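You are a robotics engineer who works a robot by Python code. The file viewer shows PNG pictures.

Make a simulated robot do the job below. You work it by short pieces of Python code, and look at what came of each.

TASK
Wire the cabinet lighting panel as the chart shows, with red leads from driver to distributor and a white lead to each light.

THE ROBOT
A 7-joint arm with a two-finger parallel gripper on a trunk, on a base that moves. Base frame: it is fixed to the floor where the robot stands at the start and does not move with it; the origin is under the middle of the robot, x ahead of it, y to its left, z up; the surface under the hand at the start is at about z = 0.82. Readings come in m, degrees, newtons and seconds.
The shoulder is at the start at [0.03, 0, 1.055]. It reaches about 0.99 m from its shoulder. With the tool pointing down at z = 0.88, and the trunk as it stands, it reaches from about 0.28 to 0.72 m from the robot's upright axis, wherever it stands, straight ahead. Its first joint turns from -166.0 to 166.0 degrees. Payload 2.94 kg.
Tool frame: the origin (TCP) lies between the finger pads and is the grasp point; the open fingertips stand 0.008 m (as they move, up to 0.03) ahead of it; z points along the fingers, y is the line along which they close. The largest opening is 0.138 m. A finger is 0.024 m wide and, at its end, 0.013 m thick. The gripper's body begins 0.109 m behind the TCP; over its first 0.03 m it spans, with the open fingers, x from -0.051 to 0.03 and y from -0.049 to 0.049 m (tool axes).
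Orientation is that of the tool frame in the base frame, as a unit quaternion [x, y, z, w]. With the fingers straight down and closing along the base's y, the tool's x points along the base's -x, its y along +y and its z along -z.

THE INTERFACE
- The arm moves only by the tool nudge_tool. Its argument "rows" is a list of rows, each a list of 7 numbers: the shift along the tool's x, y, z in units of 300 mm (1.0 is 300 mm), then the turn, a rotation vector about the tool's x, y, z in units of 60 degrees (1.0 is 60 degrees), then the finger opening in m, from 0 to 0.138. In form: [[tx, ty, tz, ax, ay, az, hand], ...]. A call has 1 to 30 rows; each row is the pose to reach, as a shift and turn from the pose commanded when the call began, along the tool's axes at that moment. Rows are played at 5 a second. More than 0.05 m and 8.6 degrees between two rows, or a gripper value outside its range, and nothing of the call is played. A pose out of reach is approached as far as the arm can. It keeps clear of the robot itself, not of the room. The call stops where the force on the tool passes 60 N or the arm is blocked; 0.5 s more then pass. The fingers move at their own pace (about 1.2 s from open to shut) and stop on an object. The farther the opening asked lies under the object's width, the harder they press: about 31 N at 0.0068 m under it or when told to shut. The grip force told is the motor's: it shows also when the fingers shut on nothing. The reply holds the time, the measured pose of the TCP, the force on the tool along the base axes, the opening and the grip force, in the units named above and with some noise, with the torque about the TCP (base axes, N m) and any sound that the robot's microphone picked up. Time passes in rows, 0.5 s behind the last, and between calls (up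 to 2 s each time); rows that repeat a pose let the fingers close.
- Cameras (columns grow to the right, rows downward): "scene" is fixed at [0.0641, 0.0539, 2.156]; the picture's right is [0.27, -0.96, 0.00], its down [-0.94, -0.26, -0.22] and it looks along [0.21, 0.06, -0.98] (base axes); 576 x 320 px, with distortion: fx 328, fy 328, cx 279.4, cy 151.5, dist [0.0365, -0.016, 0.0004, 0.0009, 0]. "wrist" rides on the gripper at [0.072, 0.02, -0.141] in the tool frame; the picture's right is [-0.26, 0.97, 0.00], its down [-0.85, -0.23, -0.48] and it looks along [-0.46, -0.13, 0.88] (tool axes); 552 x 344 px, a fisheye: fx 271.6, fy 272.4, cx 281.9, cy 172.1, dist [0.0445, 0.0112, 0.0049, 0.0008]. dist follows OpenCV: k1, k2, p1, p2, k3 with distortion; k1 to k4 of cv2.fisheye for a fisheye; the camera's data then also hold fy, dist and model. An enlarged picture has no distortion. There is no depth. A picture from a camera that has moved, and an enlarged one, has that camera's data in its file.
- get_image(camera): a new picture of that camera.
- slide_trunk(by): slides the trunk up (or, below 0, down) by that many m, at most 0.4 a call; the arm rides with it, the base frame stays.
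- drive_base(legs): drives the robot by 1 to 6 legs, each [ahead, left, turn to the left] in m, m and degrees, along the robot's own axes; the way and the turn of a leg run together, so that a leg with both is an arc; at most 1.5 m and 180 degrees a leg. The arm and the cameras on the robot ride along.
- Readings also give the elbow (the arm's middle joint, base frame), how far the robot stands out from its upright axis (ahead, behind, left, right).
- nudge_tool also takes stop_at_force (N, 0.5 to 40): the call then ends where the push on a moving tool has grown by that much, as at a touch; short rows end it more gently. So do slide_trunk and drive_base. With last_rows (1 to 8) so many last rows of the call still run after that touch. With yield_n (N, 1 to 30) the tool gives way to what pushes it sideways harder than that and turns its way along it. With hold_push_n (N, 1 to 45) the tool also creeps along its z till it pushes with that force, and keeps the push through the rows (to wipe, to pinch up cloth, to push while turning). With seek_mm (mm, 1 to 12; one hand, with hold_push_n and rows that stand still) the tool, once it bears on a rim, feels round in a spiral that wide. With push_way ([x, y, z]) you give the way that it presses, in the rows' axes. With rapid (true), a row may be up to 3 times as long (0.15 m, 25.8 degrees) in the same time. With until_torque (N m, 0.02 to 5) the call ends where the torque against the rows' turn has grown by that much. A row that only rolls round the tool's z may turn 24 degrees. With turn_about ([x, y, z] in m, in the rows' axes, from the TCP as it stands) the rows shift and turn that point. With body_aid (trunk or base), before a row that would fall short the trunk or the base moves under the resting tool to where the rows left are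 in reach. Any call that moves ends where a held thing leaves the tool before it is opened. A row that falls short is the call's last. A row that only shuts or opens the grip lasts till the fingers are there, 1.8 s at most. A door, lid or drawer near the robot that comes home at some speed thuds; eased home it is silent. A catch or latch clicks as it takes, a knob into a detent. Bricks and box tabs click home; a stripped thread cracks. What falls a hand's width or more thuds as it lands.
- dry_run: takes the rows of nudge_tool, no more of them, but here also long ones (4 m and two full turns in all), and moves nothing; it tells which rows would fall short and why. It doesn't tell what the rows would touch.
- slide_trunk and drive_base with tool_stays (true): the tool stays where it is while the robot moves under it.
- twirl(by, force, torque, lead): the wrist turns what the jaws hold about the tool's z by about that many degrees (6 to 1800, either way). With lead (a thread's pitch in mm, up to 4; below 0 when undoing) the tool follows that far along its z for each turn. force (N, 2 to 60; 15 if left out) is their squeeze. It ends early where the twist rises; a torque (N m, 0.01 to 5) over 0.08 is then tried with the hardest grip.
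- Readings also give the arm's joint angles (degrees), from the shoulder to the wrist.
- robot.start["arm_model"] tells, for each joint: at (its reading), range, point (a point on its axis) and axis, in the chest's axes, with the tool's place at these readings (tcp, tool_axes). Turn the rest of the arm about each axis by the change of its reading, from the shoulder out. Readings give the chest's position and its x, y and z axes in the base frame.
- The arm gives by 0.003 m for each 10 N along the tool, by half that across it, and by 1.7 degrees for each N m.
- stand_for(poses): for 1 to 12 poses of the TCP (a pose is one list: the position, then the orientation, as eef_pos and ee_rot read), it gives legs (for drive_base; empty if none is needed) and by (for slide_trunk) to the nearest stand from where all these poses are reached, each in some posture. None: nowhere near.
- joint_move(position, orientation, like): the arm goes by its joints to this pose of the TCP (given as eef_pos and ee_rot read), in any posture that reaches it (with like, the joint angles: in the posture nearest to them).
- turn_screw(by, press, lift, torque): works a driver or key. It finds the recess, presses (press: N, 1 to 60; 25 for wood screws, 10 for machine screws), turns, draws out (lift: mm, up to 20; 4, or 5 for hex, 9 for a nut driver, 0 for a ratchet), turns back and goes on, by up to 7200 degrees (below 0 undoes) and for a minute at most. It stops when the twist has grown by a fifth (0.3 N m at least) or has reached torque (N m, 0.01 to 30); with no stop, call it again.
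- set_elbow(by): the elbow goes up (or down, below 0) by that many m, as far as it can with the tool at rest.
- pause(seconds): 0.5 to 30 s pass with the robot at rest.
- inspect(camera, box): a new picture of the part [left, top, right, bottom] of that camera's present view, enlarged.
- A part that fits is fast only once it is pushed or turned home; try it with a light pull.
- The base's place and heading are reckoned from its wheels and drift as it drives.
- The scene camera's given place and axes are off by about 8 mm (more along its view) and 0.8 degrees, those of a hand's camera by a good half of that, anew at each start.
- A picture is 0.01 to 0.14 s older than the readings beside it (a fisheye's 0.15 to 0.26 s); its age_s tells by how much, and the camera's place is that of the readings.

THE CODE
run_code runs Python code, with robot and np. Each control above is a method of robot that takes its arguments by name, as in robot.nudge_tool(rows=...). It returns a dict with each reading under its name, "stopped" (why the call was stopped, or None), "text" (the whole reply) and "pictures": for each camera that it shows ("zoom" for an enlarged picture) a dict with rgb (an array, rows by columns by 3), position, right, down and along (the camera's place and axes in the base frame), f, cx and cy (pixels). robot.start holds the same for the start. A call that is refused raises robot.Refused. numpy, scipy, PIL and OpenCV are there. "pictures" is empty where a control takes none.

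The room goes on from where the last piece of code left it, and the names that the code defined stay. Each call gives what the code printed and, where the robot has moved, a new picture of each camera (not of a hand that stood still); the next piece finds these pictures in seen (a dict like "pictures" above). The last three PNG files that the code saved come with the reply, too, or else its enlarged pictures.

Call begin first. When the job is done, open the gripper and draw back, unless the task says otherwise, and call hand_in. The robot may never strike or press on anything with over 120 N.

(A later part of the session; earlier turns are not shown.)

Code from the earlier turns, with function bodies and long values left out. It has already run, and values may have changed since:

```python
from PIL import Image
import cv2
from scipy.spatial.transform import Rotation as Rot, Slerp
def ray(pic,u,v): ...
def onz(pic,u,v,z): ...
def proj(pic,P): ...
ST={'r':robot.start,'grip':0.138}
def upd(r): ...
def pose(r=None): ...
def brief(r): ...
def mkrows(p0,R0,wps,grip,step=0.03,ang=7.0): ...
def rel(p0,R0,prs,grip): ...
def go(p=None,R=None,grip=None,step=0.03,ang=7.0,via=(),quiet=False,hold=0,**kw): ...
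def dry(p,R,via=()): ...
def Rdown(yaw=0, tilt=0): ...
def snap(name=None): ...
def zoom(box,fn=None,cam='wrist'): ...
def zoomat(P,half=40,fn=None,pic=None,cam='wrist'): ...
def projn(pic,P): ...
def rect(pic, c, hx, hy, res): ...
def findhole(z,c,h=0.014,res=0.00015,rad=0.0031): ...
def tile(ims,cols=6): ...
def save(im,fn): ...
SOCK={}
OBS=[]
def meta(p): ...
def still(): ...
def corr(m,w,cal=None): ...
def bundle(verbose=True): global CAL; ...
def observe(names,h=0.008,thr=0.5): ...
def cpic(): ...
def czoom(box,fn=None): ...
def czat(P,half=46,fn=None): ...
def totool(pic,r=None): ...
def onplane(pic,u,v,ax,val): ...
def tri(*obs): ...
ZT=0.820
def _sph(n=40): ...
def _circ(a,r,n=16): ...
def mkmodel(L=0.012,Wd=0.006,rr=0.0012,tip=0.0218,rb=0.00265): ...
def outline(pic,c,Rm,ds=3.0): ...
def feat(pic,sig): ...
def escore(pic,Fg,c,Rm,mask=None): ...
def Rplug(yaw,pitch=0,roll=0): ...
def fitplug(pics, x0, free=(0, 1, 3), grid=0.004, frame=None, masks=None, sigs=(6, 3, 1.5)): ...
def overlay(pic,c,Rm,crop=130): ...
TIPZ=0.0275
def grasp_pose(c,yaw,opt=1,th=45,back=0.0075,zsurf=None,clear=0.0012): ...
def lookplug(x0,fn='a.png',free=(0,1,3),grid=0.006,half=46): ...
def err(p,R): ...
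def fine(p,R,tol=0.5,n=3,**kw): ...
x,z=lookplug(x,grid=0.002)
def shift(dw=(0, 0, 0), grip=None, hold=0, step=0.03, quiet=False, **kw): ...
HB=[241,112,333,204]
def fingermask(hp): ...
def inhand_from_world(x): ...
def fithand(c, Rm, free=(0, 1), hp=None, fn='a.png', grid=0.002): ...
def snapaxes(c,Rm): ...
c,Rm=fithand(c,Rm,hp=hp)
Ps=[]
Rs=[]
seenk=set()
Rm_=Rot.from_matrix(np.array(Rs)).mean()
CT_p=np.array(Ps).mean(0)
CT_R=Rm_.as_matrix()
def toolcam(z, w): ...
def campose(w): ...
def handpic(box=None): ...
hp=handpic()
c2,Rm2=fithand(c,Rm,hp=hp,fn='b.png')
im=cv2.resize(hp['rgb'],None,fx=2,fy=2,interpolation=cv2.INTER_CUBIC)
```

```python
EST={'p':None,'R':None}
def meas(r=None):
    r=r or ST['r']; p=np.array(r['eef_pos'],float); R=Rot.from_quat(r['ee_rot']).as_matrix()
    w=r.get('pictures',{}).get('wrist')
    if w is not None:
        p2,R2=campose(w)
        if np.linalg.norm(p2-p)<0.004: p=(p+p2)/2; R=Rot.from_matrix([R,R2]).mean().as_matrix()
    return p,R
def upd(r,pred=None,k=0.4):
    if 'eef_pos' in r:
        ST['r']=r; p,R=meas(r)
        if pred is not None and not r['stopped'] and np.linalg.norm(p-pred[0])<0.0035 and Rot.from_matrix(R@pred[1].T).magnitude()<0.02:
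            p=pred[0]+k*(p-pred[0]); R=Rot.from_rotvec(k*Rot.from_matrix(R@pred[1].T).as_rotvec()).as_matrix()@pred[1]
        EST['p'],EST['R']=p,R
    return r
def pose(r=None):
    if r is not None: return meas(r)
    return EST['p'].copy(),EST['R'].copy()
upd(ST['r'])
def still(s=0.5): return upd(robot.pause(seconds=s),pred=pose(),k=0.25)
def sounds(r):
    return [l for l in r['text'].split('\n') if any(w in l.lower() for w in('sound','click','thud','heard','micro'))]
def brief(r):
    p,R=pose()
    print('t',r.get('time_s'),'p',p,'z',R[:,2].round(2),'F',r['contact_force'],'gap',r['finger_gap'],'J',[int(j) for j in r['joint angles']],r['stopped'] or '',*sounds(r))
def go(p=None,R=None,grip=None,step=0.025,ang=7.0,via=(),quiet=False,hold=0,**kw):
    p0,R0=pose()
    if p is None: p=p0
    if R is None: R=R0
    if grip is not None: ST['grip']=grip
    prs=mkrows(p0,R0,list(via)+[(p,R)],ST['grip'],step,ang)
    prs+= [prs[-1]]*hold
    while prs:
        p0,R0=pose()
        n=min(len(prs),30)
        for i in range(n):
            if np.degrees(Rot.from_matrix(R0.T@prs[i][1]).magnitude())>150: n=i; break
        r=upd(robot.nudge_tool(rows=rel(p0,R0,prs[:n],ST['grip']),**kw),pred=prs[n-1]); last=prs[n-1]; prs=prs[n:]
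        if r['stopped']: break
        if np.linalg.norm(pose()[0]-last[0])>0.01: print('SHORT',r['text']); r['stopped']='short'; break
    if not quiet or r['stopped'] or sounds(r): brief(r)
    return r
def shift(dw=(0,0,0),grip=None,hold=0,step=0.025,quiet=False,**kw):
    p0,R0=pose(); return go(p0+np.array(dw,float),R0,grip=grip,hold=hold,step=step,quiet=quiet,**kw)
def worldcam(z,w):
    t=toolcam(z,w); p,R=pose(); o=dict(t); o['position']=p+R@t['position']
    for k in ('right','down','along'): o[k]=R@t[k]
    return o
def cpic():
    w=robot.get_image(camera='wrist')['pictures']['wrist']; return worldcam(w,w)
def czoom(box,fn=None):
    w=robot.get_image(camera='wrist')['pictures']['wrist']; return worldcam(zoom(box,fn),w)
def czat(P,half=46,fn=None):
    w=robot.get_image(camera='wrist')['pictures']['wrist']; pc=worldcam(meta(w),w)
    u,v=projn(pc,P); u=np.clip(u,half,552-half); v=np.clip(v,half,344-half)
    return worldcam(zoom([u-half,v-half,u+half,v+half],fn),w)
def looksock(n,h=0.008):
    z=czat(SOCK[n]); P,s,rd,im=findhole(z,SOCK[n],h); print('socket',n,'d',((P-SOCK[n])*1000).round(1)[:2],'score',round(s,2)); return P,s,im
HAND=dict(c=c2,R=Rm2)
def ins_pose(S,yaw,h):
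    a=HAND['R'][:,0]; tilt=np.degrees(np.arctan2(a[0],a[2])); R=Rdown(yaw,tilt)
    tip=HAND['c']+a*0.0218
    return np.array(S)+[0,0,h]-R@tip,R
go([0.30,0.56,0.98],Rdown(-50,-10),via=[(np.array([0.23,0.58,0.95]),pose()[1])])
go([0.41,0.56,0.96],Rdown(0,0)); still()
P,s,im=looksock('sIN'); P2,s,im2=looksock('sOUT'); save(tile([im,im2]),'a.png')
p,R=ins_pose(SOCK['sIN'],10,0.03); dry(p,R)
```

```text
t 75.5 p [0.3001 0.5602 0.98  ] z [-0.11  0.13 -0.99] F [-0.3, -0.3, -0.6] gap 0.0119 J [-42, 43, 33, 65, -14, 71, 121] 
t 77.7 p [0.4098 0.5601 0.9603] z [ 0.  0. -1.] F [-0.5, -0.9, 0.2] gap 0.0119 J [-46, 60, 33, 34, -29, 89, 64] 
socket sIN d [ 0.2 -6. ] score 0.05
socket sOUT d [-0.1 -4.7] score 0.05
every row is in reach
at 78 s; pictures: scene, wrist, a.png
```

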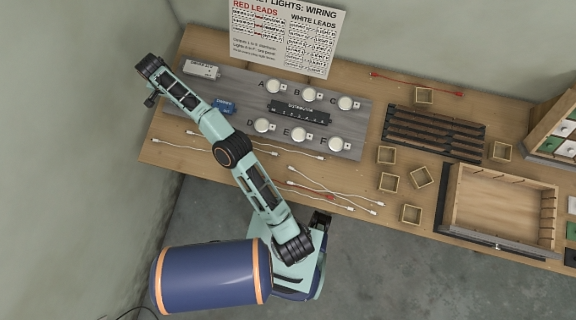

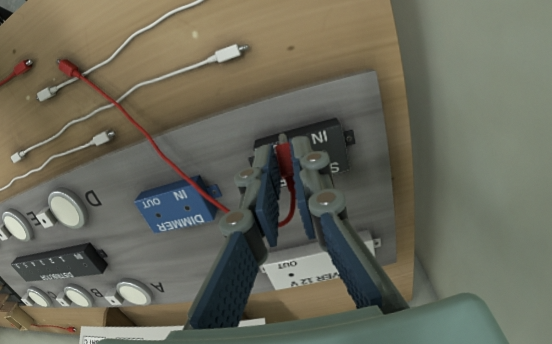

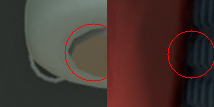

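```python
def viewpose(S,yaw,tilt=15,h=0.05):
    R=Rdown(yaw,tilt); a=HAND['R'][:,0]; tip=HAND['c']+a*0.0218
    out=np.array([np.cos(np.radians(yaw)),np.sin(np.radians(yaw)),0])
    return np.array(S)+[0,0,h]-R@tip-0.005*out,R
go(*viewpose(SOCK['sIN'],10)); still()
P,s,im=looksock('sIN'); P2,s,im2=looksock('sOUT')
S=P.copy()
go(*ins_pose(S,10,0.03)); still()
P3,s,im3=looksock('sIN'); save(tile([im,im2,im3]),'a.png')
go(*ins_pose(S,10,0.005),step=0.01); still()
def showtip(S,fn='b.png'):
    z=czoom([241,90,333,182]); p,R=pose(); im=z['rgb'].copy()
    tip=p+R@(HAND['c']+HAND['R'][:,0]*0.0218)
    t=np.linspace(0,2*np.pi,24,endpoint=False)
    for q in projn(z,S+0.0035*np.stack([np.cos(t),np.sin(t),0*t],1)): cv2.circle(im,tuple(np.round(q).astype(int).tolist()),1,(255,255,0),-1)
    for q in projn(z,np.array([tip,[tip[0],tip[1],S[2]]])): cv2.circle(im,tuple(np.round(q).astype(int).tolist()),2,(0,255,0),-1)
    print('tip-S mm',((tip-S)*1000).round(1))
    if fn: save(im,fn)
    return z
z=showtip(S)
```

```text
t 79.4 p [0.4366 0.5882 0.9703] z [ 0.26  0.04 -0.97] F [-0.3, 0.9, -0.2] gap 0.0119 J [-49, 57, 29, 40, -37, 78, 60] 
socket sIN d [-0.8 -0.2] score 0.75
socket sOUT d [-0.6  0.1] score 0.78
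t 81.3 p [0.4193 0.5847 0.945 ] z [ 0.69  0.12 -0.71] F [0.5, 0.6, 0.6] gap 0.0119 J [-59, 44, 16, 78, -66, 53, 99] 
socket sIN d [-3.6  0. ] score 0.6
t 82.9 p [0.4188 0.5847 0.9193] z [ 0.69  0.12 -0.71] F [-0.2, -0.3, -0.3] gap 0.0119 J [-60, 46, 14, 79, -68, 51, 102] 
tip-S mm [-0.2 -0.   5.1]
at 83 s; pictures: scene, wrist, a.png, b.png
```

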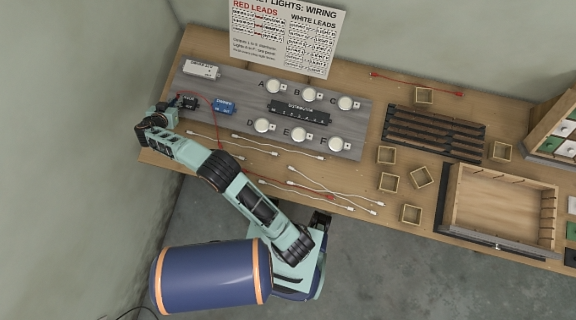

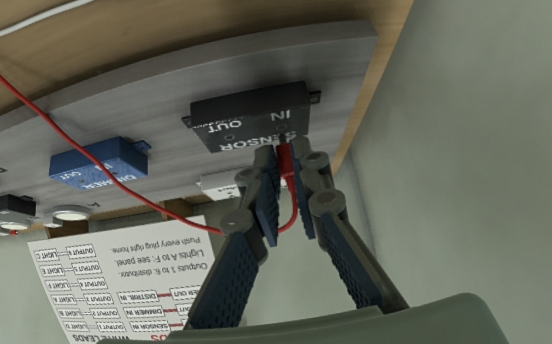

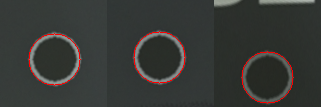

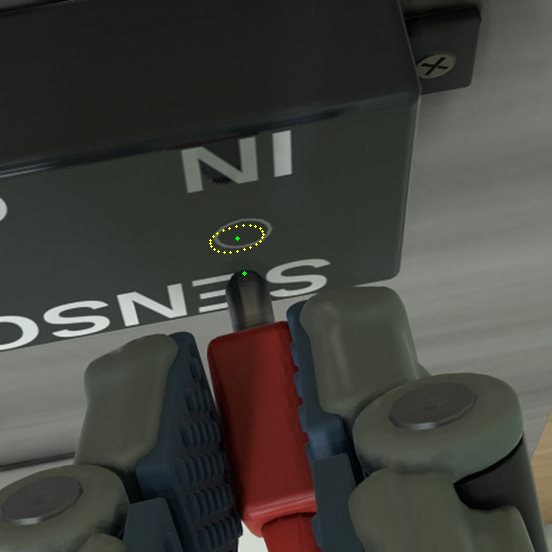

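```python
def tipnow():
    p,R=pose(); return p+R@(HAND['c']+HAND['R'][:,0]*0.0218)
S=S+[0,0.0004,0]
r=go(*ins_pose(S,10,-0.007),step=0.001,stop_at_force=6)
print((tipnow()-S)*1000); r=still(); print(r['text'])
z=showtip(S)
```

```text
t 86.3 p [0.419  0.5846 0.908 ] z [ 0.69  0.12 -0.71] F [1.7, 1.2, 5.1] gap 0.0119 J [-61, 46, 13, 80, -69, 51, 104] 
[ 0.1571 -0.4038 -6.1647]
time_s: 86.8
eef_pos: [0.419, 0.5839, 0.9091]
ee_rot: [-0.08, 0.92, 0.035, 0.382]
contact_force: [2.7, 0.8, 4.2]
mean force: [1.95, 0.74, 4.44]
ft_torque: [0.08, -0.19, 0.0]
finger_gap: 0.0119
finger_force: 30.8
joint angles: [-61.4, 46.9, 13.6, 80.2, -69.8, 51.0, 104.8]
elbow: [0.1601, 0.2565, 1.2734]
trunk travel left (down, up): [-0.275, 0.178]
robot x, y, heading: [-0.0042, 0.0003, 0.2]
stands out: [0.451, 0.283, 0.62, 0.283]
chest position: [-0.0009, 0.0008, 1.0557]
chest axes: [[1.0, 0.0, 0.0001], [0.0, 1.0, 0.0003], [-0.0001, -0.0003, 1.0]]
tip-S mm [ 0.2 -0.6 -5.9]
at 87 s; pictures: scene, wrist, b.png
```

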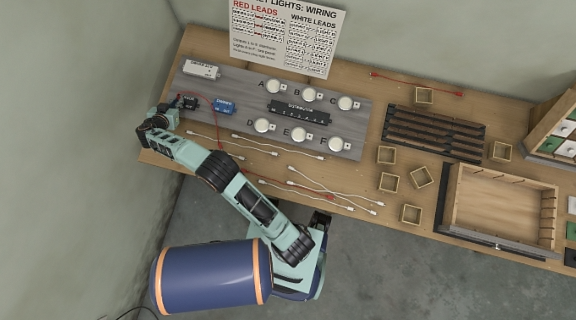

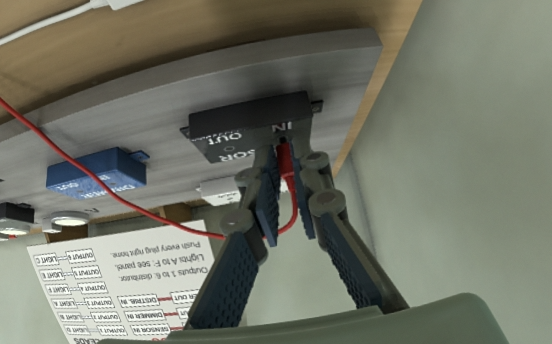

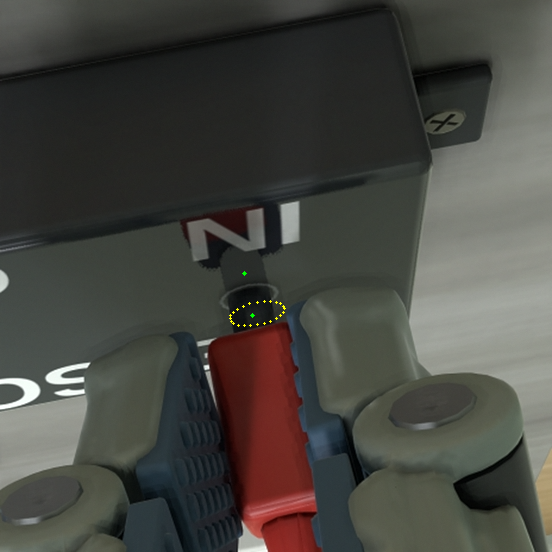

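```python
for i in range(9):
    r=shift([0,0,-0.0015],hold=2,quiet=True)
    print(((tipnow()-S)*1000).round(1),r.get('mean force'),r['chest position'],sounds(r),r['stopped'])
    if r['mean force'][2]>24 or r['stopped']: break
z=showtip(S)
```

```text
[ 0.3 -0.7 -6.6] [2.36, 1.13, 5.39] [-0.0008, 0.0009, 1.0557] [] None
[ 0.6 -0.7 -7.1] [2.07, 0.47, 6.77] [-0.001, 0.0006, 1.0557] [] None
[ 0.8 -0.7 -7.5] [2.0, 0.57, 8.29] [-0.0011, 0.0006, 1.0557] [] None
[ 0.8 -0.9 -8.3] [0.02, -0.59, 9.96] [-0.0004, -0.0007, 1.0557] [] None
[ 0.8 -1.  -8.9] [0.17, -0.63, 10.34] [-0.0005, -0.0008, 1.0557] [] None
t 90.9 p [0.4193 0.5843 0.9028] z [ 0.7   0.12 -0.7 ] F [0.8, -1.3, 8.4] gap 0.0119 J [-61, 47, 13, 79, -70, 50, 105]  heard: snap
[  0.8  -0.6 -11.2] [0.45, -1.97, 7.9] [-0.0003, -0.0007, 1.0557] ['heard: snap'] None
[  0.8  -0.5 -12.6] [1.81, -0.12, 10.33] [-0.0003, -0.0007, 1.0557] [] None
[  0.9  -0.3 -13.4] [2.01, -0.09, 11.97] [-0.0004, -0.0008, 1.0557] [] None
[  0.9  -0.3 -13.9] [1.6, 0.1, 14.36] [-0.0005, -0.0009, 1.0557] [] None
tip-S mm [  0.9  -0.3 -13.9]
at 93 s; pictures: scene, wrist, b.png
```

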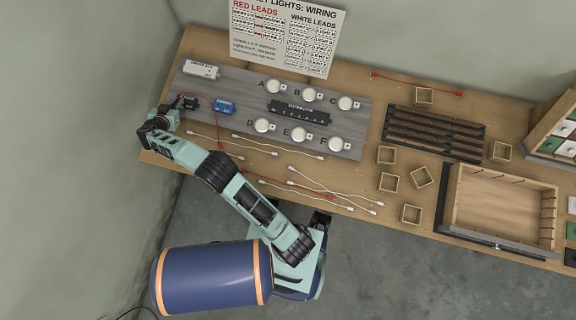

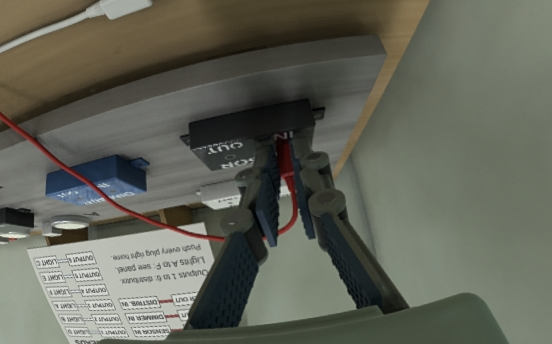

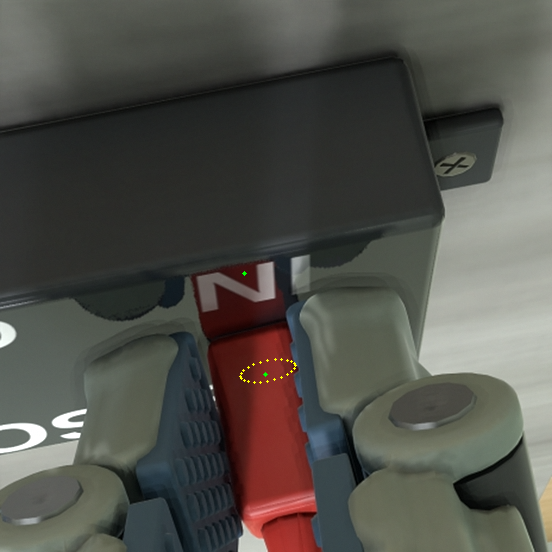

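```python
for i in range(8):
    r=shift([0,0,0.0015],hold=2,quiet=True)
    print(((tipnow()-S)*1000).round(1),r.get('mean force'),r['chest position'],sounds(r),r['stopped'])
    if r['mean force'][2]<-2.0 or r['stopped']: break
z=showtip(S,'a.png')
shift([0,0,-0.0015],hold=1,quiet=True)
shift(grip=0.03,hold=2)
p,R=pose(); go(p-R[:,2]*0.03,R,step=0.01); still()
z=czat(SOCK['sIN']+[0,0,0.012],46,'b.png')
go(p-R[:,2]*0.08+[0,0,0.02],R,step=0.02)
go([0.33,0.40,1.02],Rdown(0,-10)); still()
def topview(c,hx,hy,res=0.0007,fn='c.png',pic=None):
    pic=pic or cpic(); im,G=rect(pic,c,hx,hy,res); im=im.copy()
    for xx in np.arange(np.ceil((c[0]-hx)/0.05)*0.05,c[0]+hx,0.05):
        v=int((c[0]+hx-xx)/res); cv2.line(im,(0,v),(8,v),(255,255,0),1); cv2.putText(im,f'{xx:.2f}',(9,v+4),0,0.35,(255,255,0),1)
        for yy in np.arange(np.ceil((c[1]-hy)/0.05)*0.05,c[1]+hy,0.05):
            u=int((c[1]+hy-yy)/res); cv2.circle(im,(u,v),1,(0,255,255),-1)
    for yy in np.arange(np.ceil((c[1]-hy)/0.05)*0.05,c[1]+hy,0.05):
        u=int((c[1]+hy-yy)/res); cv2.putText(im,f'{yy:.2f}',(u-14,10),0,0.35,(255,255,0),1)
    ST['top']=G
    if fn: save(im,fn)
    return im
def tv(u,v): return ST['top'][int(v),int(u)].copy()
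topview([0.36,0.40,0.826],0.2,0.28);
```

```text
[  0.9  -0.3 -12.4] [1.76, 0.03, 11.97] [-0.0004, -0.0008, 1.0557] [] None
[  0.8  -0.3 -11.5] [2.12, 0.84, 10.57] [-0.0003, -0.0007, 1.0557] [] None
[  0.8  -0.3 -11. ] [2.38, 0.41, 7.84] [-0.0002, -0.0004, 1.0557] [] None
[  0.9  -0.2 -10.6] [2.4, 1.05, 4.9] [0.0, -0.0002, 1.0556] [] None
[  0.8  -0.2 -10.5] [2.48, 0.64, 3.48] [0.0007, -0.0002, 1.0555] [] None
[  0.9  -0.2 -10.3] [3.04, 1.53, 0.65] [0.0009, 0.0001, 1.0554] [] None
[  0.8  -0.2 -10.3] [2.62, 1.27, -0.67] [0.001, 0.0002, 1.0554] [] None
[  0.8  -0.3 -10.3] [2.92, 2.01, -2.92] [0.0011, 0.0003, 1.0555] [] None
tip-S mm [  0.8  -0.3 -10.3]
t 100.5 p [0.4194 0.5842 0.9024] z [ 0.69  0.12 -0.71] F [-0.2, 0.5, -0.5] gap 0.03 J [-61, 47, 13, 80, -69, 50, 104] 
t 101.6 p [0.3989 0.5804 0.9239] z [ 0.69  0.12 -0.71] F [-0.4, -0.4, -0.2] gap 0.03 J [-62, 44, 14, 82, -68, 52, 104] 
t 103.2 p [0.3641 0.5743 0.9793] z [ 0.69  0.12 -0.71] F [0.3, 0.0, 0.3] gap 0.03 J [-64, 37, 16, 84, -64, 57, 101] 
t 105.3 p [0.3267 0.4004 1.0189] z [-0.18  0.01 -0.98] F [-0.3, -0.5, -0.1] gap 0.03 J [-24, 28, 35, 83, -7, 78, 59]
at 106 s; pictures: scene, wrist, a.png, b.png, c.png
```

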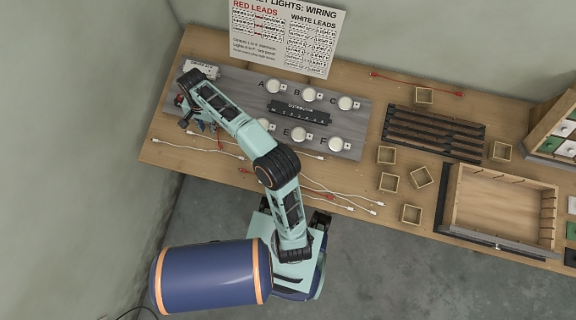

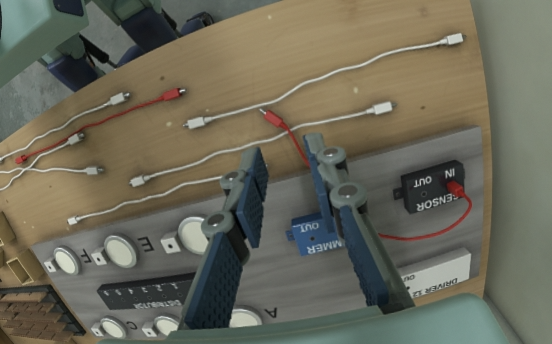

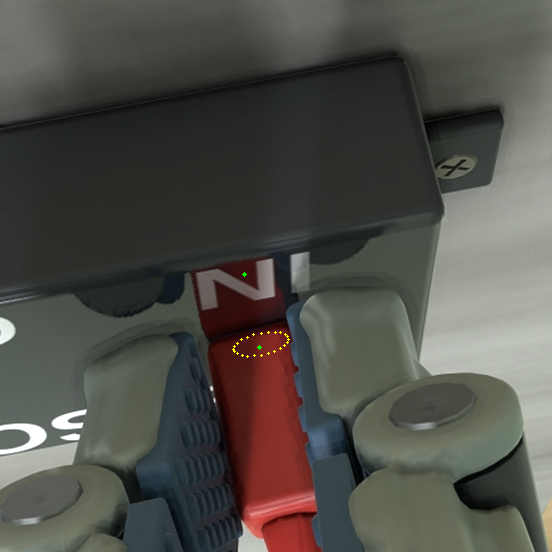

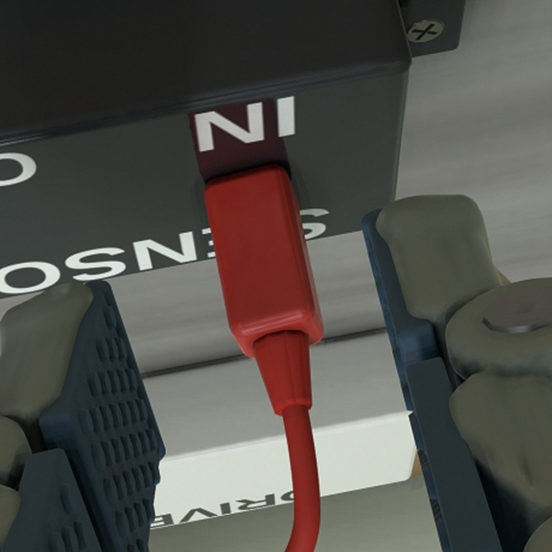

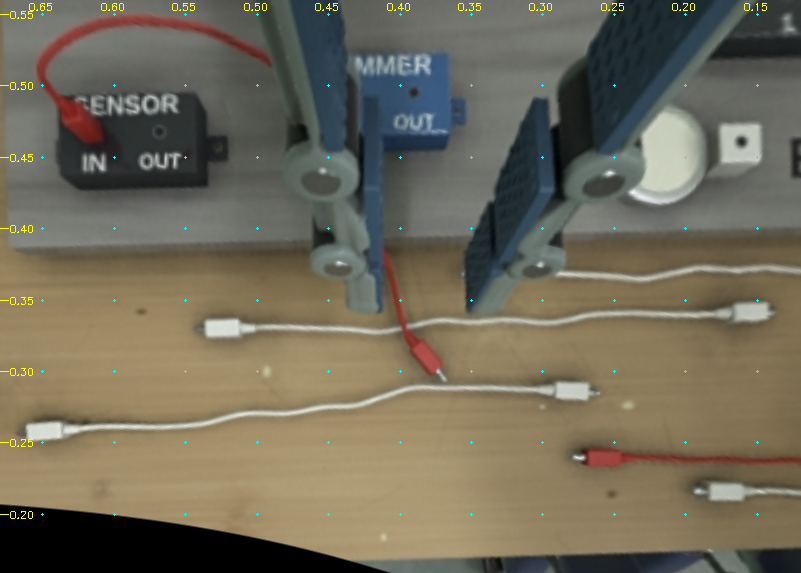

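```python
def look2(x0,zs,fn='a.png',grid=0.006):
    x=np.array(x0,float)
    x,s=fitplug([zs[-1]],x,(0,1,3),grid=grid)
    print('flat fit',x,round(s,3))
    x6,s6=fitplug(zs,x,(0,1,2,3,4,5),grid=0,sigs=(4,2))
    print('6dof fit',x6,round(s6,3))
    save(tile([overlay(zs[-1],x[:3],Rplug(*x[3:]),140)]+[overlay(z,x6[:3],Rplug(*x6[3:]),140) for z in zs]),fn)
    return x,x6
x0=[0.309,0.381,ZT+0.006,218,0,0]
z1=czat(x0[:3]); x,s=fitplug([z1],x0,grid=0.006); print(x,s)
p,R=grasp_pose(x[:3],x[3]); dry(p,R,via=[(p+[0,0,0.06],R)])
go(p+[0,0,0.06],R); still()
z2=czat(x[:3]); x,x6=look2(x,[z1,z2])
```

```text
[  0.3112   0.3827   0.826  219.4507   0.       0.    ] 0.7197880744934082
would fall short: row 1 (row 1: joint 6 at its end (1 is at the shoulder); short by 0.003 m and 1.0 degrees; another posture of the arm reaches the last pose; with body_aid the robot looks for a place from which the rows are in reach)
t 107.8 p [0.3284 0.3954 0.913 ] z [-0.54 -0.45 -0.71] F [0.2, -0.2, 0.3] gap 0.03 J [-40, 65, 23, 44, -8, 115, 20] 
flat fit [  0.3136   0.3823   0.826  219.0727   0.       0.    ] 0.714
6dof fit [  0.3128   0.3814   0.8215 220.0969   2.4041   1.4043] 0.608
at 108 s; pictures: scene, wrist, a.png
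```

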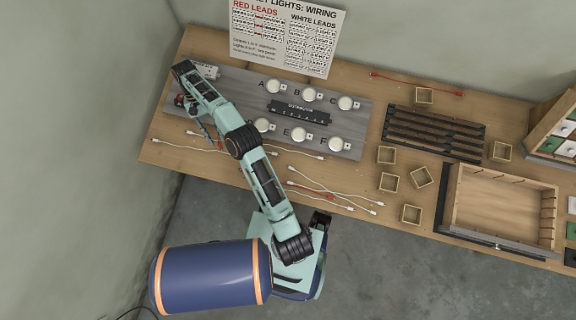

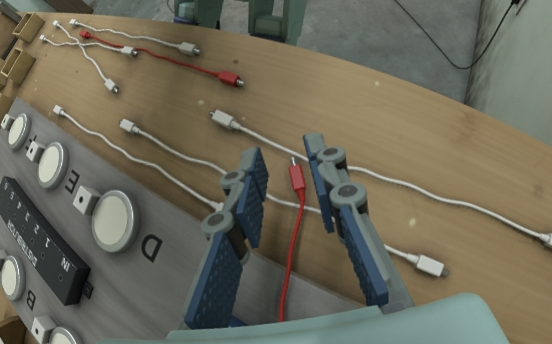

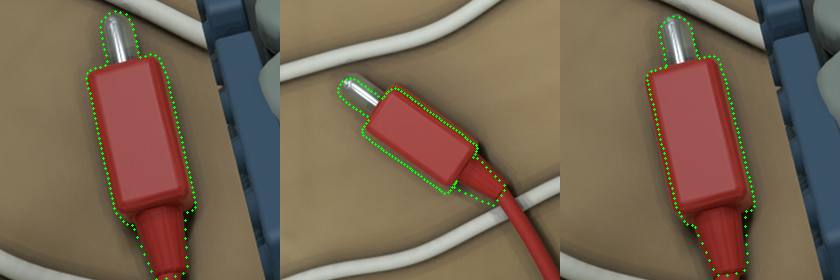

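```python
r=upd(robot.slide_trunk(by=0.12,tool_stays=True)); brief(r)
def approach(x,opt=1,grip=0.026,h=0.015,back=0.008,th=45,fn='a.png',grid=0.003):
    p,R=grasp_pose(x[:3],x[3],opt,th,back); go(p+[0,0,h],R,grip=grip,step=0.015,quiet=True); still()
    x,z=lookplug(x,fn,grid=grid); return x
def grab(x,opt=1,back=0.008,th=45,sweep=0.0,clear=0.0012,lat=0.0):
    p,R=grasp_pose(x[:3],x[3],opt,th,back,clear=clear)
    a=Rplug(x[3])[:,0]; b=Rplug(x[3])[:,1]*lat
    if sweep:
        go(p+a*sweep+b+[0,0,0.012],R,quiet=True); go(p+a*sweep+b,R,step=0.003,quiet=True); go(p+b,R,step=0.003,hold=1,quiet=True)
    r=go(p,R,step=0.004,hold=3,quiet=True); print('at grasp F',r.get('mean force'),err(p,R))
    if abs(r['mean force'][2])>4: print('CONTACT'); return False
    r=shift(grip=0.0,hold=3)
    still(); c,Rm=snapaxes(*inhand_from_world(np.r_[x[:4],0,0]))
    print('expected c',(c*1000).round(1))
    c[1]=0; c,Rm=fithand(c,Rm,fn='b.png'); HAND.update(c=c,R=Rm,opt=opt); clearance(); return True
def clearance():
    a=HAND['R'][:,0]; K=np.array([0.012*np.sign(a[0]),0,TIPZ]); print('corner clearance mm',round((0.012-(K-HAND['c'])@a)*1000,1))
x=approach(x,grip=0.024)
```

```text
t 110.8 p [0.3283 0.3953 0.9126] z [-0.54 -0.44 -0.72] F [0.7, 0.2, 0.2] gap 0.03 J [-41, 75, 20, 44, -9, 105, 17] 
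plug [  0.3129   0.382    0.826  219.1163   0.       0.    ] score 0.697
at 113 s; pictures: scene, wrist, a.png
```

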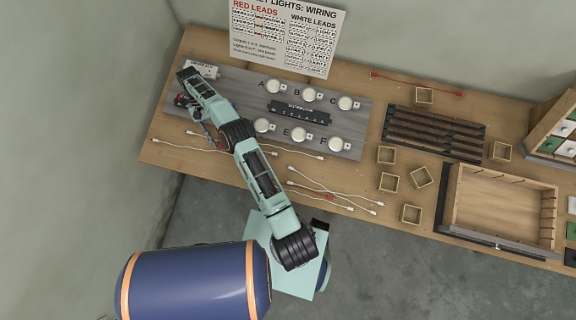

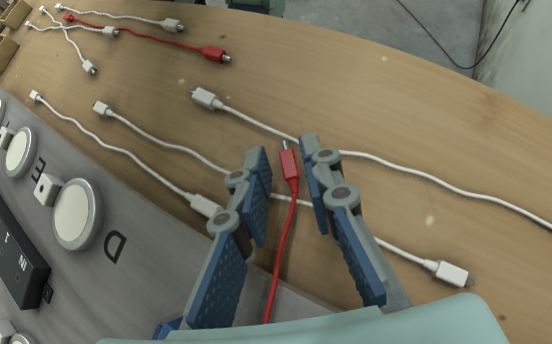

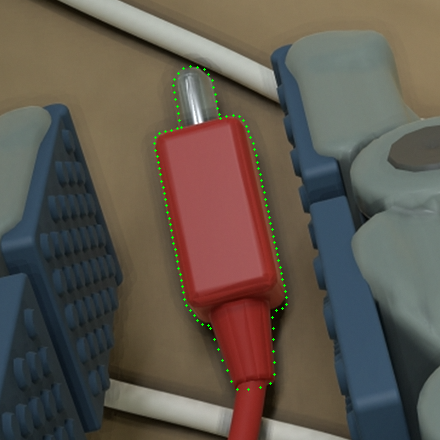

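```python
ok=grab(x)
if ok:
    shift([0,0,0.06],step=0.015)
    c,Rm=fithand(HAND['c'],HAND['R'],fn='b.png'); HAND.update(c=c,R=Rm); clearance()
for yaw in (20,40,60):
    p,R=ins_pose(SOCK['drv'],yaw,0.0); print(yaw); dry(p,R,via=[(np.array([0.45,0.42,1.02]),Rdown(yaw,0))])
```

```text
at grasp F [0.19, 0.46, 1.57] (array([ 0.4009, -0.1352,  0.0277]), array([0.053 , 0.0287, 0.002 ]))
t 115.4 p [0.3281 0.3944 0.8487] z [-0.55 -0.44 -0.71] F [-0.7, -0.6, -0.3] gap 0.0119 J [-43, 84, 19, 35, -10, 105, 15] 
expected c [-2.  -0.3 30. ]
inhand d [-0.3  -0.04  0.  ] [0. 0. 0.] score 0.694 c [-2.2  0.  29.8] axis [0.707 0.    0.707] tip [13.2  0.  45.2]
corner clearance mm 3.6
t 117.1 p [0.3286 0.3939 0.9087] z [-0.55 -0.44 -0.71] F [0.2, 0.2, -0.2] gap 0.0119 J [-41, 76, 20, 42, -8, 106, 16] 
inhand d [0.05 0.03 0.  ] [0. 0. 0.] score 0.657 c [-2.2  0.  29.8] axis [0.707 0.    0.707] tip [13.3  0.  45.2]
corner clearance mm 3.6
20
every row is in reach
40
every row is in reach
60
every row is in reach
at 117 s; pictures: scene, wrist, b.png
```

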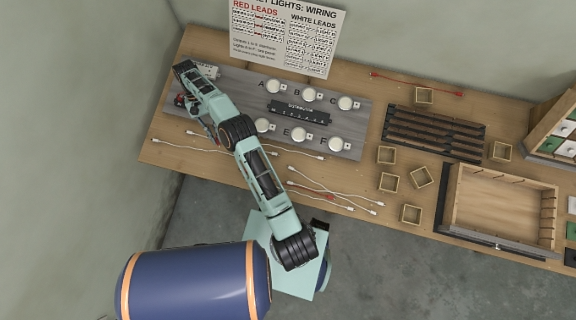

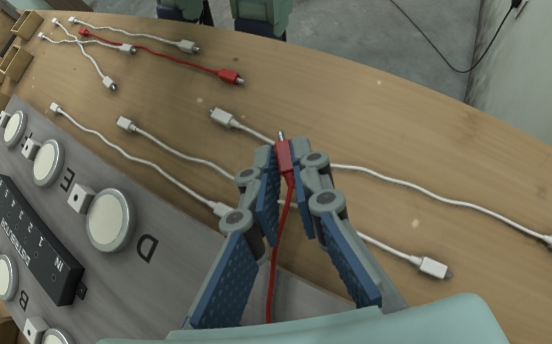

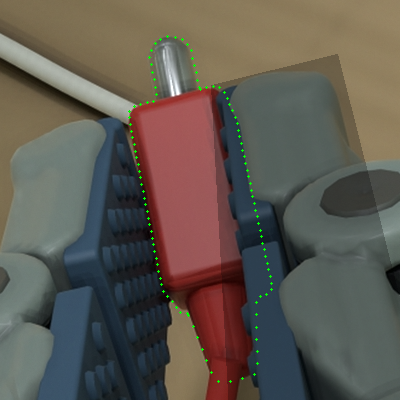

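```python
def hover(n,yaw,via=(),h=0.005,vt=15):
    r=go(*viewpose(SOCK[n],yaw,vt),via=via)
    if r['stopped']: return None
    still()
    P,s,im=looksock(n)
    S=P.copy() if s>0.45 else SOCK[n].copy()
    go(*ins_pose(S,yaw,0.03),quiet=True)
    go(*ins_pose(S,yaw,h),step=0.01); still()
    c,Rm=fithand(HAND['c'],HAND['R'],fn=None)
    z=showtip(S,None); P2,s2,rd,im2=findhole(z,S,0.008)
    lat=pose()[1][:,1]; out=np.array([np.cos(np.radians(yaw)),np.sin(np.radians(yaw)),0])
    print('near: lat mm',round((P2-S)@lat*1000,1),'radial',round((P2-S)@out*1000,1),'score',round(s2,2))
    if s2>0.3 and abs((P2-S)@lat)<0.003: S=S+lat*((P2-S)@lat)*np.array([1,1,0])
    z=showtip(S,'b.png'); I=np.array(Image.open('b.png'))[100:400,100:400].copy()
    save(tile([I,im,im2]),'b.png')
    ST['S']=S; ST['yaw']=yaw; return S
S=hover('drv',60,via=[(np.array([0.38,0.40,0.98]),Rdown(45,-20)),(np.array([0.50,0.44,0.99]),Rdown(55,5))])
```

```text
t 120.6 p [0.5973 0.5149 0.9726] z [ 0.13  0.22 -0.97] F [0.1, -0.6, 1.0] gap 0.0119 J [-34, 71, 24, 30, -19, 66, -14] 
socket drv d [ 0.3 -1. ] score 0.89
t 123.6 p [0.5885 0.4973 0.9214] z [ 0.36  0.61 -0.71] F [0.2, -0.1, 0.6] gap 0.0119 J [-16, 59, 29, 84, -22, 0, -13] 
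inhand d [-0.1   0.14  0.  ] [0. 0. 0.] score 0.626 c [-2.2 -0.1 29.7] axis [0.707 0.    0.707] tip [13.2 -0.1 45.1]
tip-S mm [-0.  -0.5  4.5]
near: lat mm 0.3 radial -3.7 score 0.52
tip-S mm [ 0.2 -0.6  4.5]
at 124 s; pictures: scene, wrist, b.png
```

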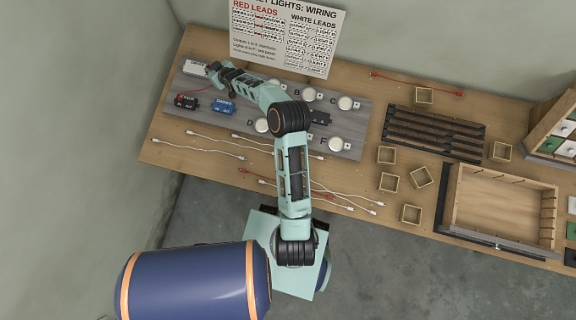

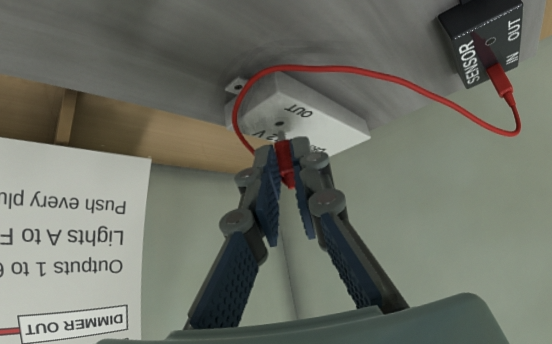

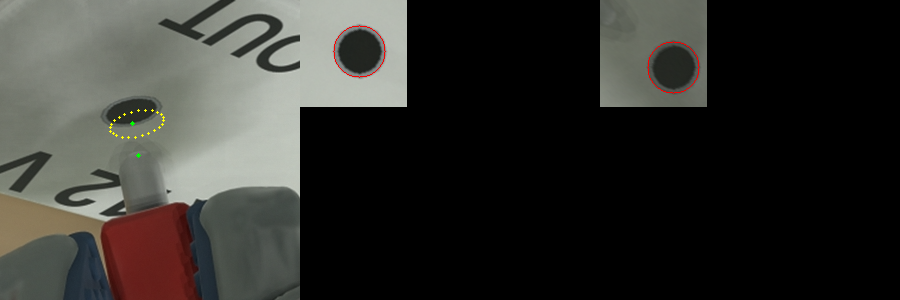

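```python
for n in SOCK: SOCK[n][2]=0.8735
def push(S=None,yaw=None):
    S=ST['S'] if S is None else S; yaw=ST['yaw'] if yaw is None else yaw
    go(*ins_pose(S,yaw,0.003),quiet=True,hold=1)
    r=go(*ins_pose(S,yaw,-0.006),step=0.0015,hold=3,quiet=True)
    F=np.array(r.get('mean force',r['contact_force'])); d=(tipnow()-S)*1000
    print('entry',d.round(1),F)
    if F[2]>8.5 or r['stopped']:
        print('RIM?'); showtip(S); return False
    snapped=bool(sounds(r))
    for i in range(14):
        dxy=np.clip(F[:2]*0.00015,-0.0006,0.0006)
        r=shift([dxy[0],dxy[1],-0.002],hold=2,quiet=True); F=np.array(r['mean force']); d=(tipnow()-S)*1000
        snapped|=any('snap' in s or 'click' in s for s in sounds(r))
        print(f'({d[2]:.1f},{F[2]:.0f})',end=' ')
        if r['stopped'] or F[2]>20 or (snapped and F[2]>13): break
    print('snapped',snapped,'F',F)
    z=czoom([241,100,333,192]); ST['home']=z['rgb'][100:400,100:420].copy(); save(ST['home'],'a.png')
    return snapped
def release(back=0.06,up=0.02,grip=0.028,fn='a.png'):
    for i in range(10):
        F=np.array(ST['r'].get('mean force',ST['r']['contact_force']))
        if F[2]<2.5: break
        r=shift([0,0,min(0.003,max(0.001,F[2]*0.0003))],hold=2,quiet=True)
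    shift(grip=grip,hold=2,quiet=True)
    p,R=pose(); go(p-R[:,2]*0.03,R,step=0.01,quiet=True); still()
    z=czat(ST['S']+[0,0,0.012],46); save(tile([ST['home'],cv2.resize(z['rgb'],(300,300),interpolation=cv2.INTER_AREA)]),fn)
    if back>0.03: go(p-R[:,2]*back+[0,0,up],R,step=0.015)
S=ST['S']; S[2]=0.874; S+=0.0011*np.array([.5,.866,0])
if push(): release()
```

```text
entry [ 0.2  0.2 -5.5] [1.95 0.59 3.5 ]
(-6.6,5) (-8.0,7) (-9.0,10) t 129.7 p [0.5904 0.4986 0.9051] z [ 0.36  0.62 -0.7 ] F [0.9, -2.0, 8.3] gap 0.0119 J [-16, 61, 29, 83, -22, 0, -14]  heard: snap
(-10.1,9) (-11.8,9) (-12.8,11) (-13.4,14) snapped True F [-1.18 -2.22 13.68]
t 138.4 p [0.5685 0.4621 0.9663] z [ 0.35  0.62 -0.7 ] F [0.3, 0.3, -0.7] gap 0.0282 J [-10, 50, 33, 94, -22, 0, -14]
at 138 s; pictures: scene, wrist, a.png
```

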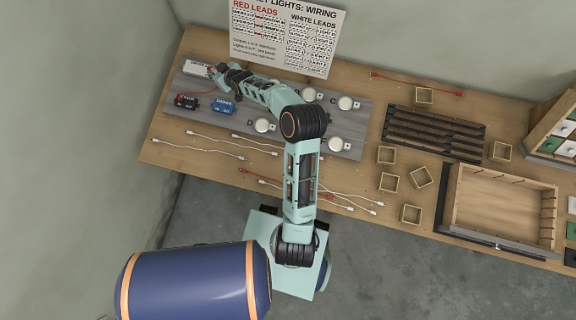

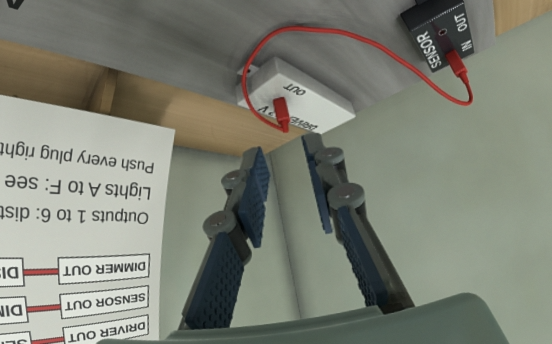

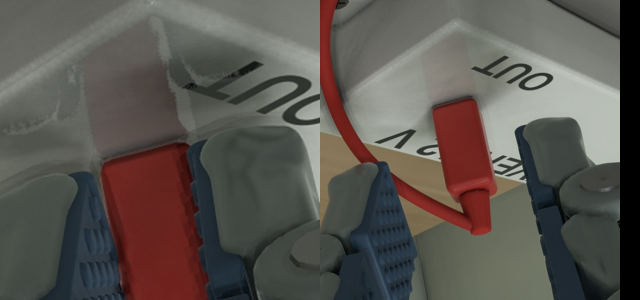

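```python
go([0.45,0.35,1.05],Rdown(30,10))
go([0.33,0.04,0.99],Rdown(0,-20),grip=0.06); still()
topview([0.29,0.03,0.826],0.13,0.36,0.0006,'a.png')
z=czat([0.24,-0.02,0.824],100,'b.png')
```

```text
t 140.5 p [0.4501 0.3495 1.0506] z [ 0.15  0.08 -0.98] F [-0.3, -0.4, -0.3] gap 0.0282 J [-31, 26, 12, 97, -10, 47, 18] 
t 143.8 p [0.3298 0.0397 0.9902] z [-0.34  0.   -0.94] F [-0.3, -0.5, -0.4] gap 0.06 J [-4, 20, 1, 122, 2, 57, 4]
at 144 s; pictures: scene, wrist, a.png, b.png
```

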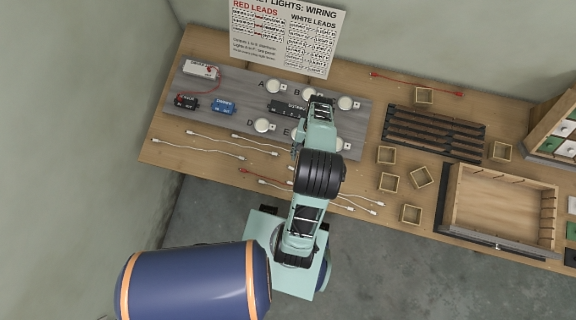

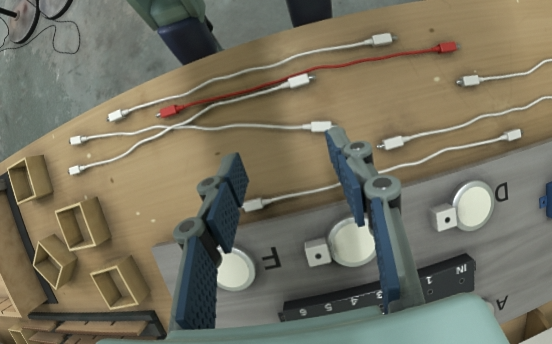

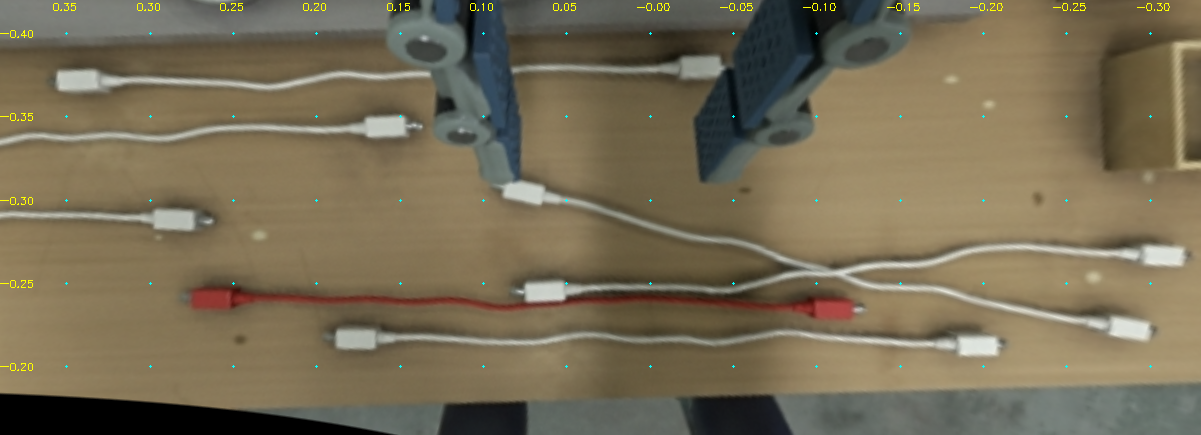

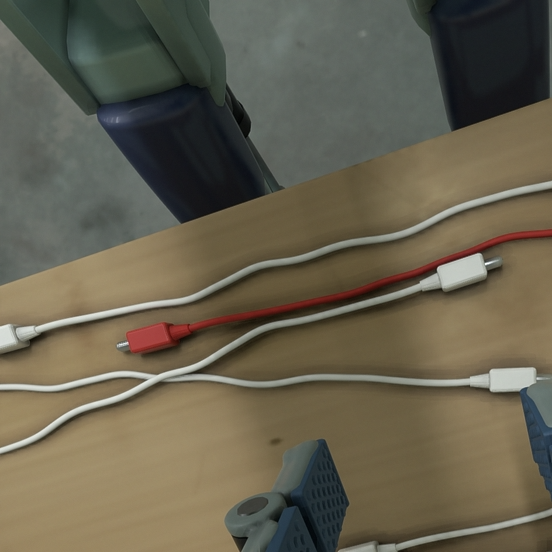

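```python
x0=[0.241,0.263,ZT+0.006,88,0,0]
p,R=grasp_pose(x0[:3],x0[3])
via=[(np.array([0.30,0.25,0.98]),Rdown(-60,-20))]
r=dry(p,R,via=via+[(p+[0,0,0.06],R)])
if 'every row' in r['text']:
    go(p+[0,0,0.05],R,via=via,grip=0.03); still()
    x,z=lookplug(x0,grid=0.008)
    x=approach(x)
```

```text
would fall short: row 2, 3 (row 2: joint 4 at its end (1 is at the shoulder); short by 0.032 m and 14.0 degrees; the last pose is in reach with the trunk moved by 0.05 m; with body_aid the robot looks for a place from which the rows are in reach)
at 144 s; pictures: scene, wrist
```

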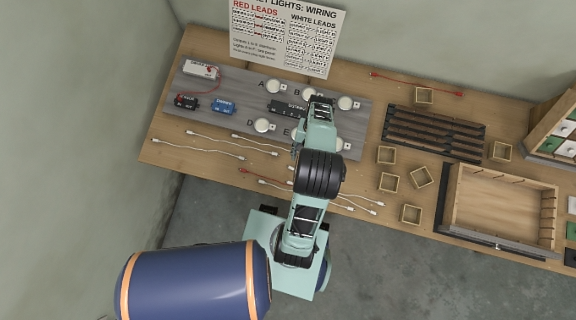

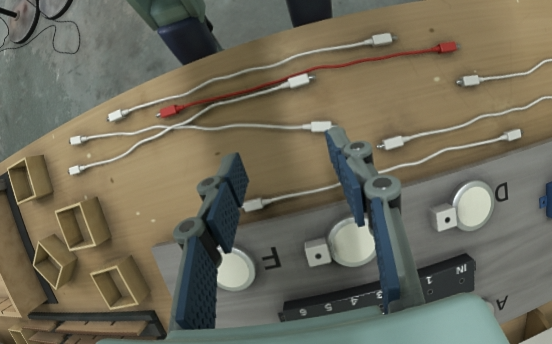

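```python
go([0.50,-0.15,1.05],Rdown(-15,0),grip=0.138)
go([0.66,-0.25,1.02],Rdown(-20,5)); still()
topview([0.72,-0.33,0.826],0.16,0.33,0.0007,'a.png')
z=czat([0.79,-0.177,0.826],60,'b.png')
```

```text
t 146.9 p [ 0.5004 -0.1498  1.0499] z [-0.  0. -1.] F [-0.5, -0.4, -0.1] gap 0.1383 J [11, 25, -7, 98, 3, 56, -5] 
t 149.0 p [ 0.663  -0.2488  1.0229] z [ 0.08 -0.03 -1.  ] F [-0.8, 0.0, -0.6] gap 0.1383 J [18, 54, -7, 52, 6, 68, -4]
at 149 s; pictures: scene, wrist, a.png, b.png
```

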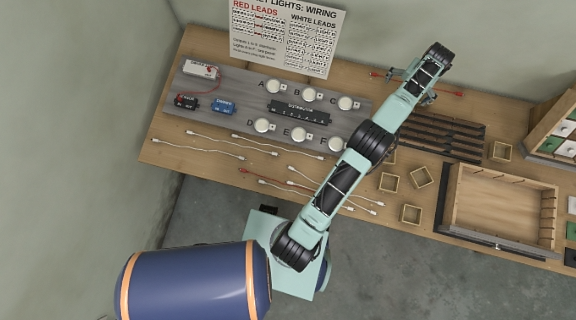

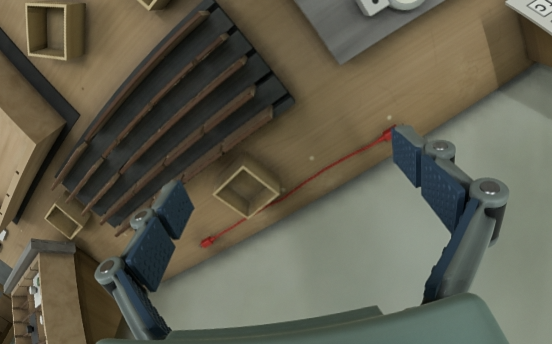

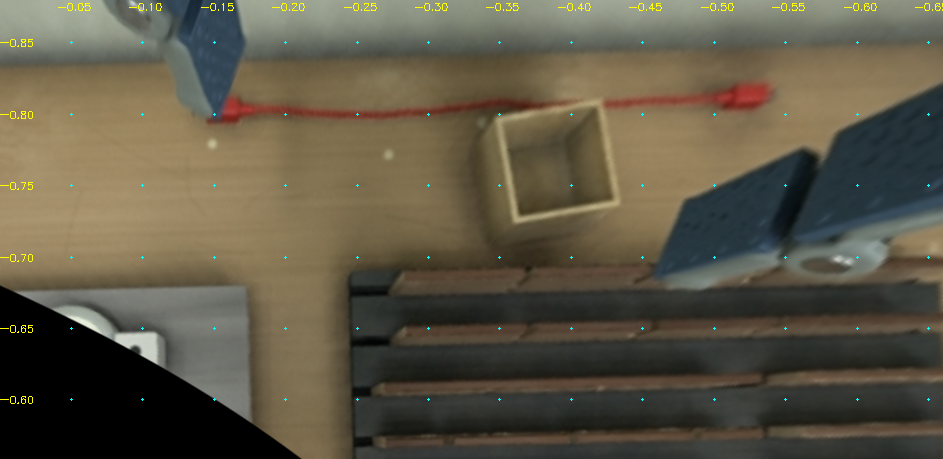

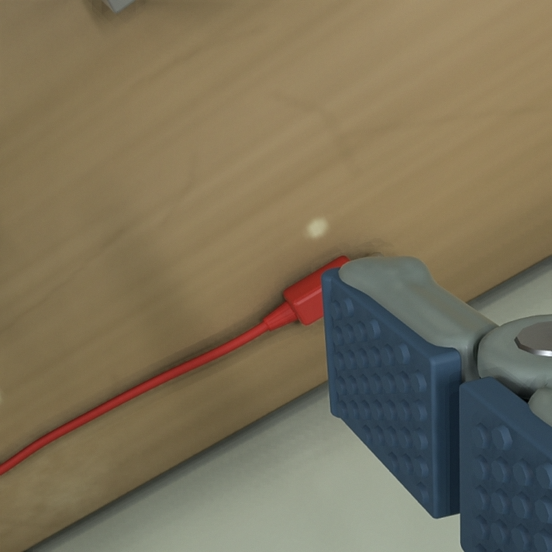

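```python
go([0.45,-0.30,1.08],Rdown(-20,0),grip=0.06)
go([0.08,-0.48,1.06],Rdown(-30,5)); still()
z=czoom([100,0,444,344],'a.png')
```

```text
t 151.9 p [ 0.4494 -0.3004  1.0794] z [ 0. -0. -1.] F [0.5, -0.7, 0.2] gap 0.0602 J [28, 26, -9, 92, 5, 61, -19] 
t 155.7 p [ 0.0791 -0.4769  1.0569] z [ 0.07 -0.04 -1.  ] F [0.5, 0.5, -0.5] gap 0.0602 J [68, 22, -22, 103, 15, 53, -68]
at 156 s; pictures: scene, wrist, a.png
```

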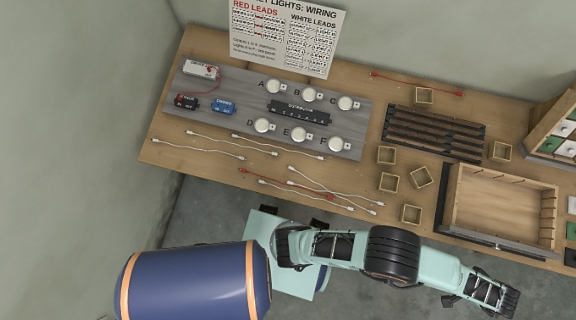

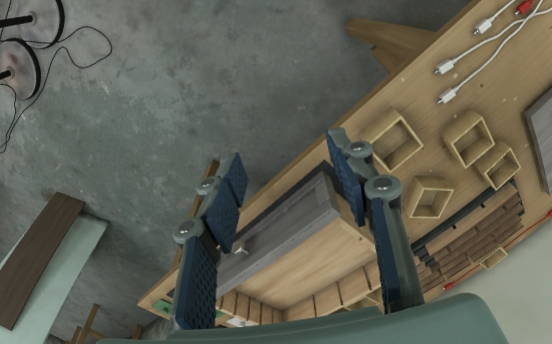

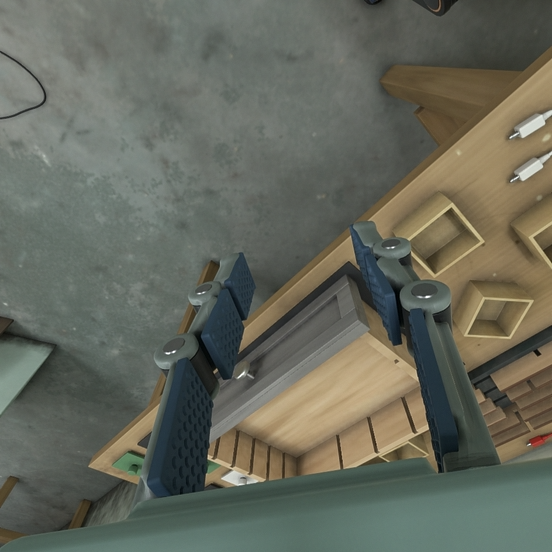

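```python
for uv in [(381,82),(392,67),(392,96),(418,108),(440,145)]: print(uv,onz(z,*uv,0.0))
for uv in [(520,72),(447,137)]: print(uv,[onz(z,*uv,h).round(3) for h in (0.4,0.55,0.7)])
zleg=z
go([0.10,-0.40,1.06],Rdown(0,-12)); still()
pc=cpic(); im,G=rect(pc,[0.1,-0.3,0.0],0.55,0.6,0.002); save(im,'a.png')
topview([0.1,-0.3,0.0],0.55,0.6,0.0015,'a.png',pc);
```

```text
(381, 82) [ 0.2581 -0.2472  0.    ]
(392, 67) [ 0.2499 -0.1991  0.    ]
(392, 96) [ 0.3143 -0.2455  0.    ]
(418, 108) [ 0.4028 -0.2054  0.    ]
(440, 145) [ 0.5548 -0.2155  0.    ]
(520, 72) [array([ 0.364, -0.088,  0.4  ]), array([ 0.297, -0.15 ,  0.55 ]), array([ 0.23 , -0.212,  0.7  ])]
(447, 137) [array([ 0.368, -0.262,  0.4  ]), array([ 0.3  , -0.291,  0.55 ]), array([ 0.232, -0.32 ,  0.7  ])]
t 157.6 p [ 0.0979 -0.4028  1.0623] z [-0.21 -0.01 -0.98] F [-0.1, -0.4, 0.4] gap 0.0602 J [54, 15, -20, 113, -7, 55, -69]
at 158 s; pictures: scene, wrist, a.png
```

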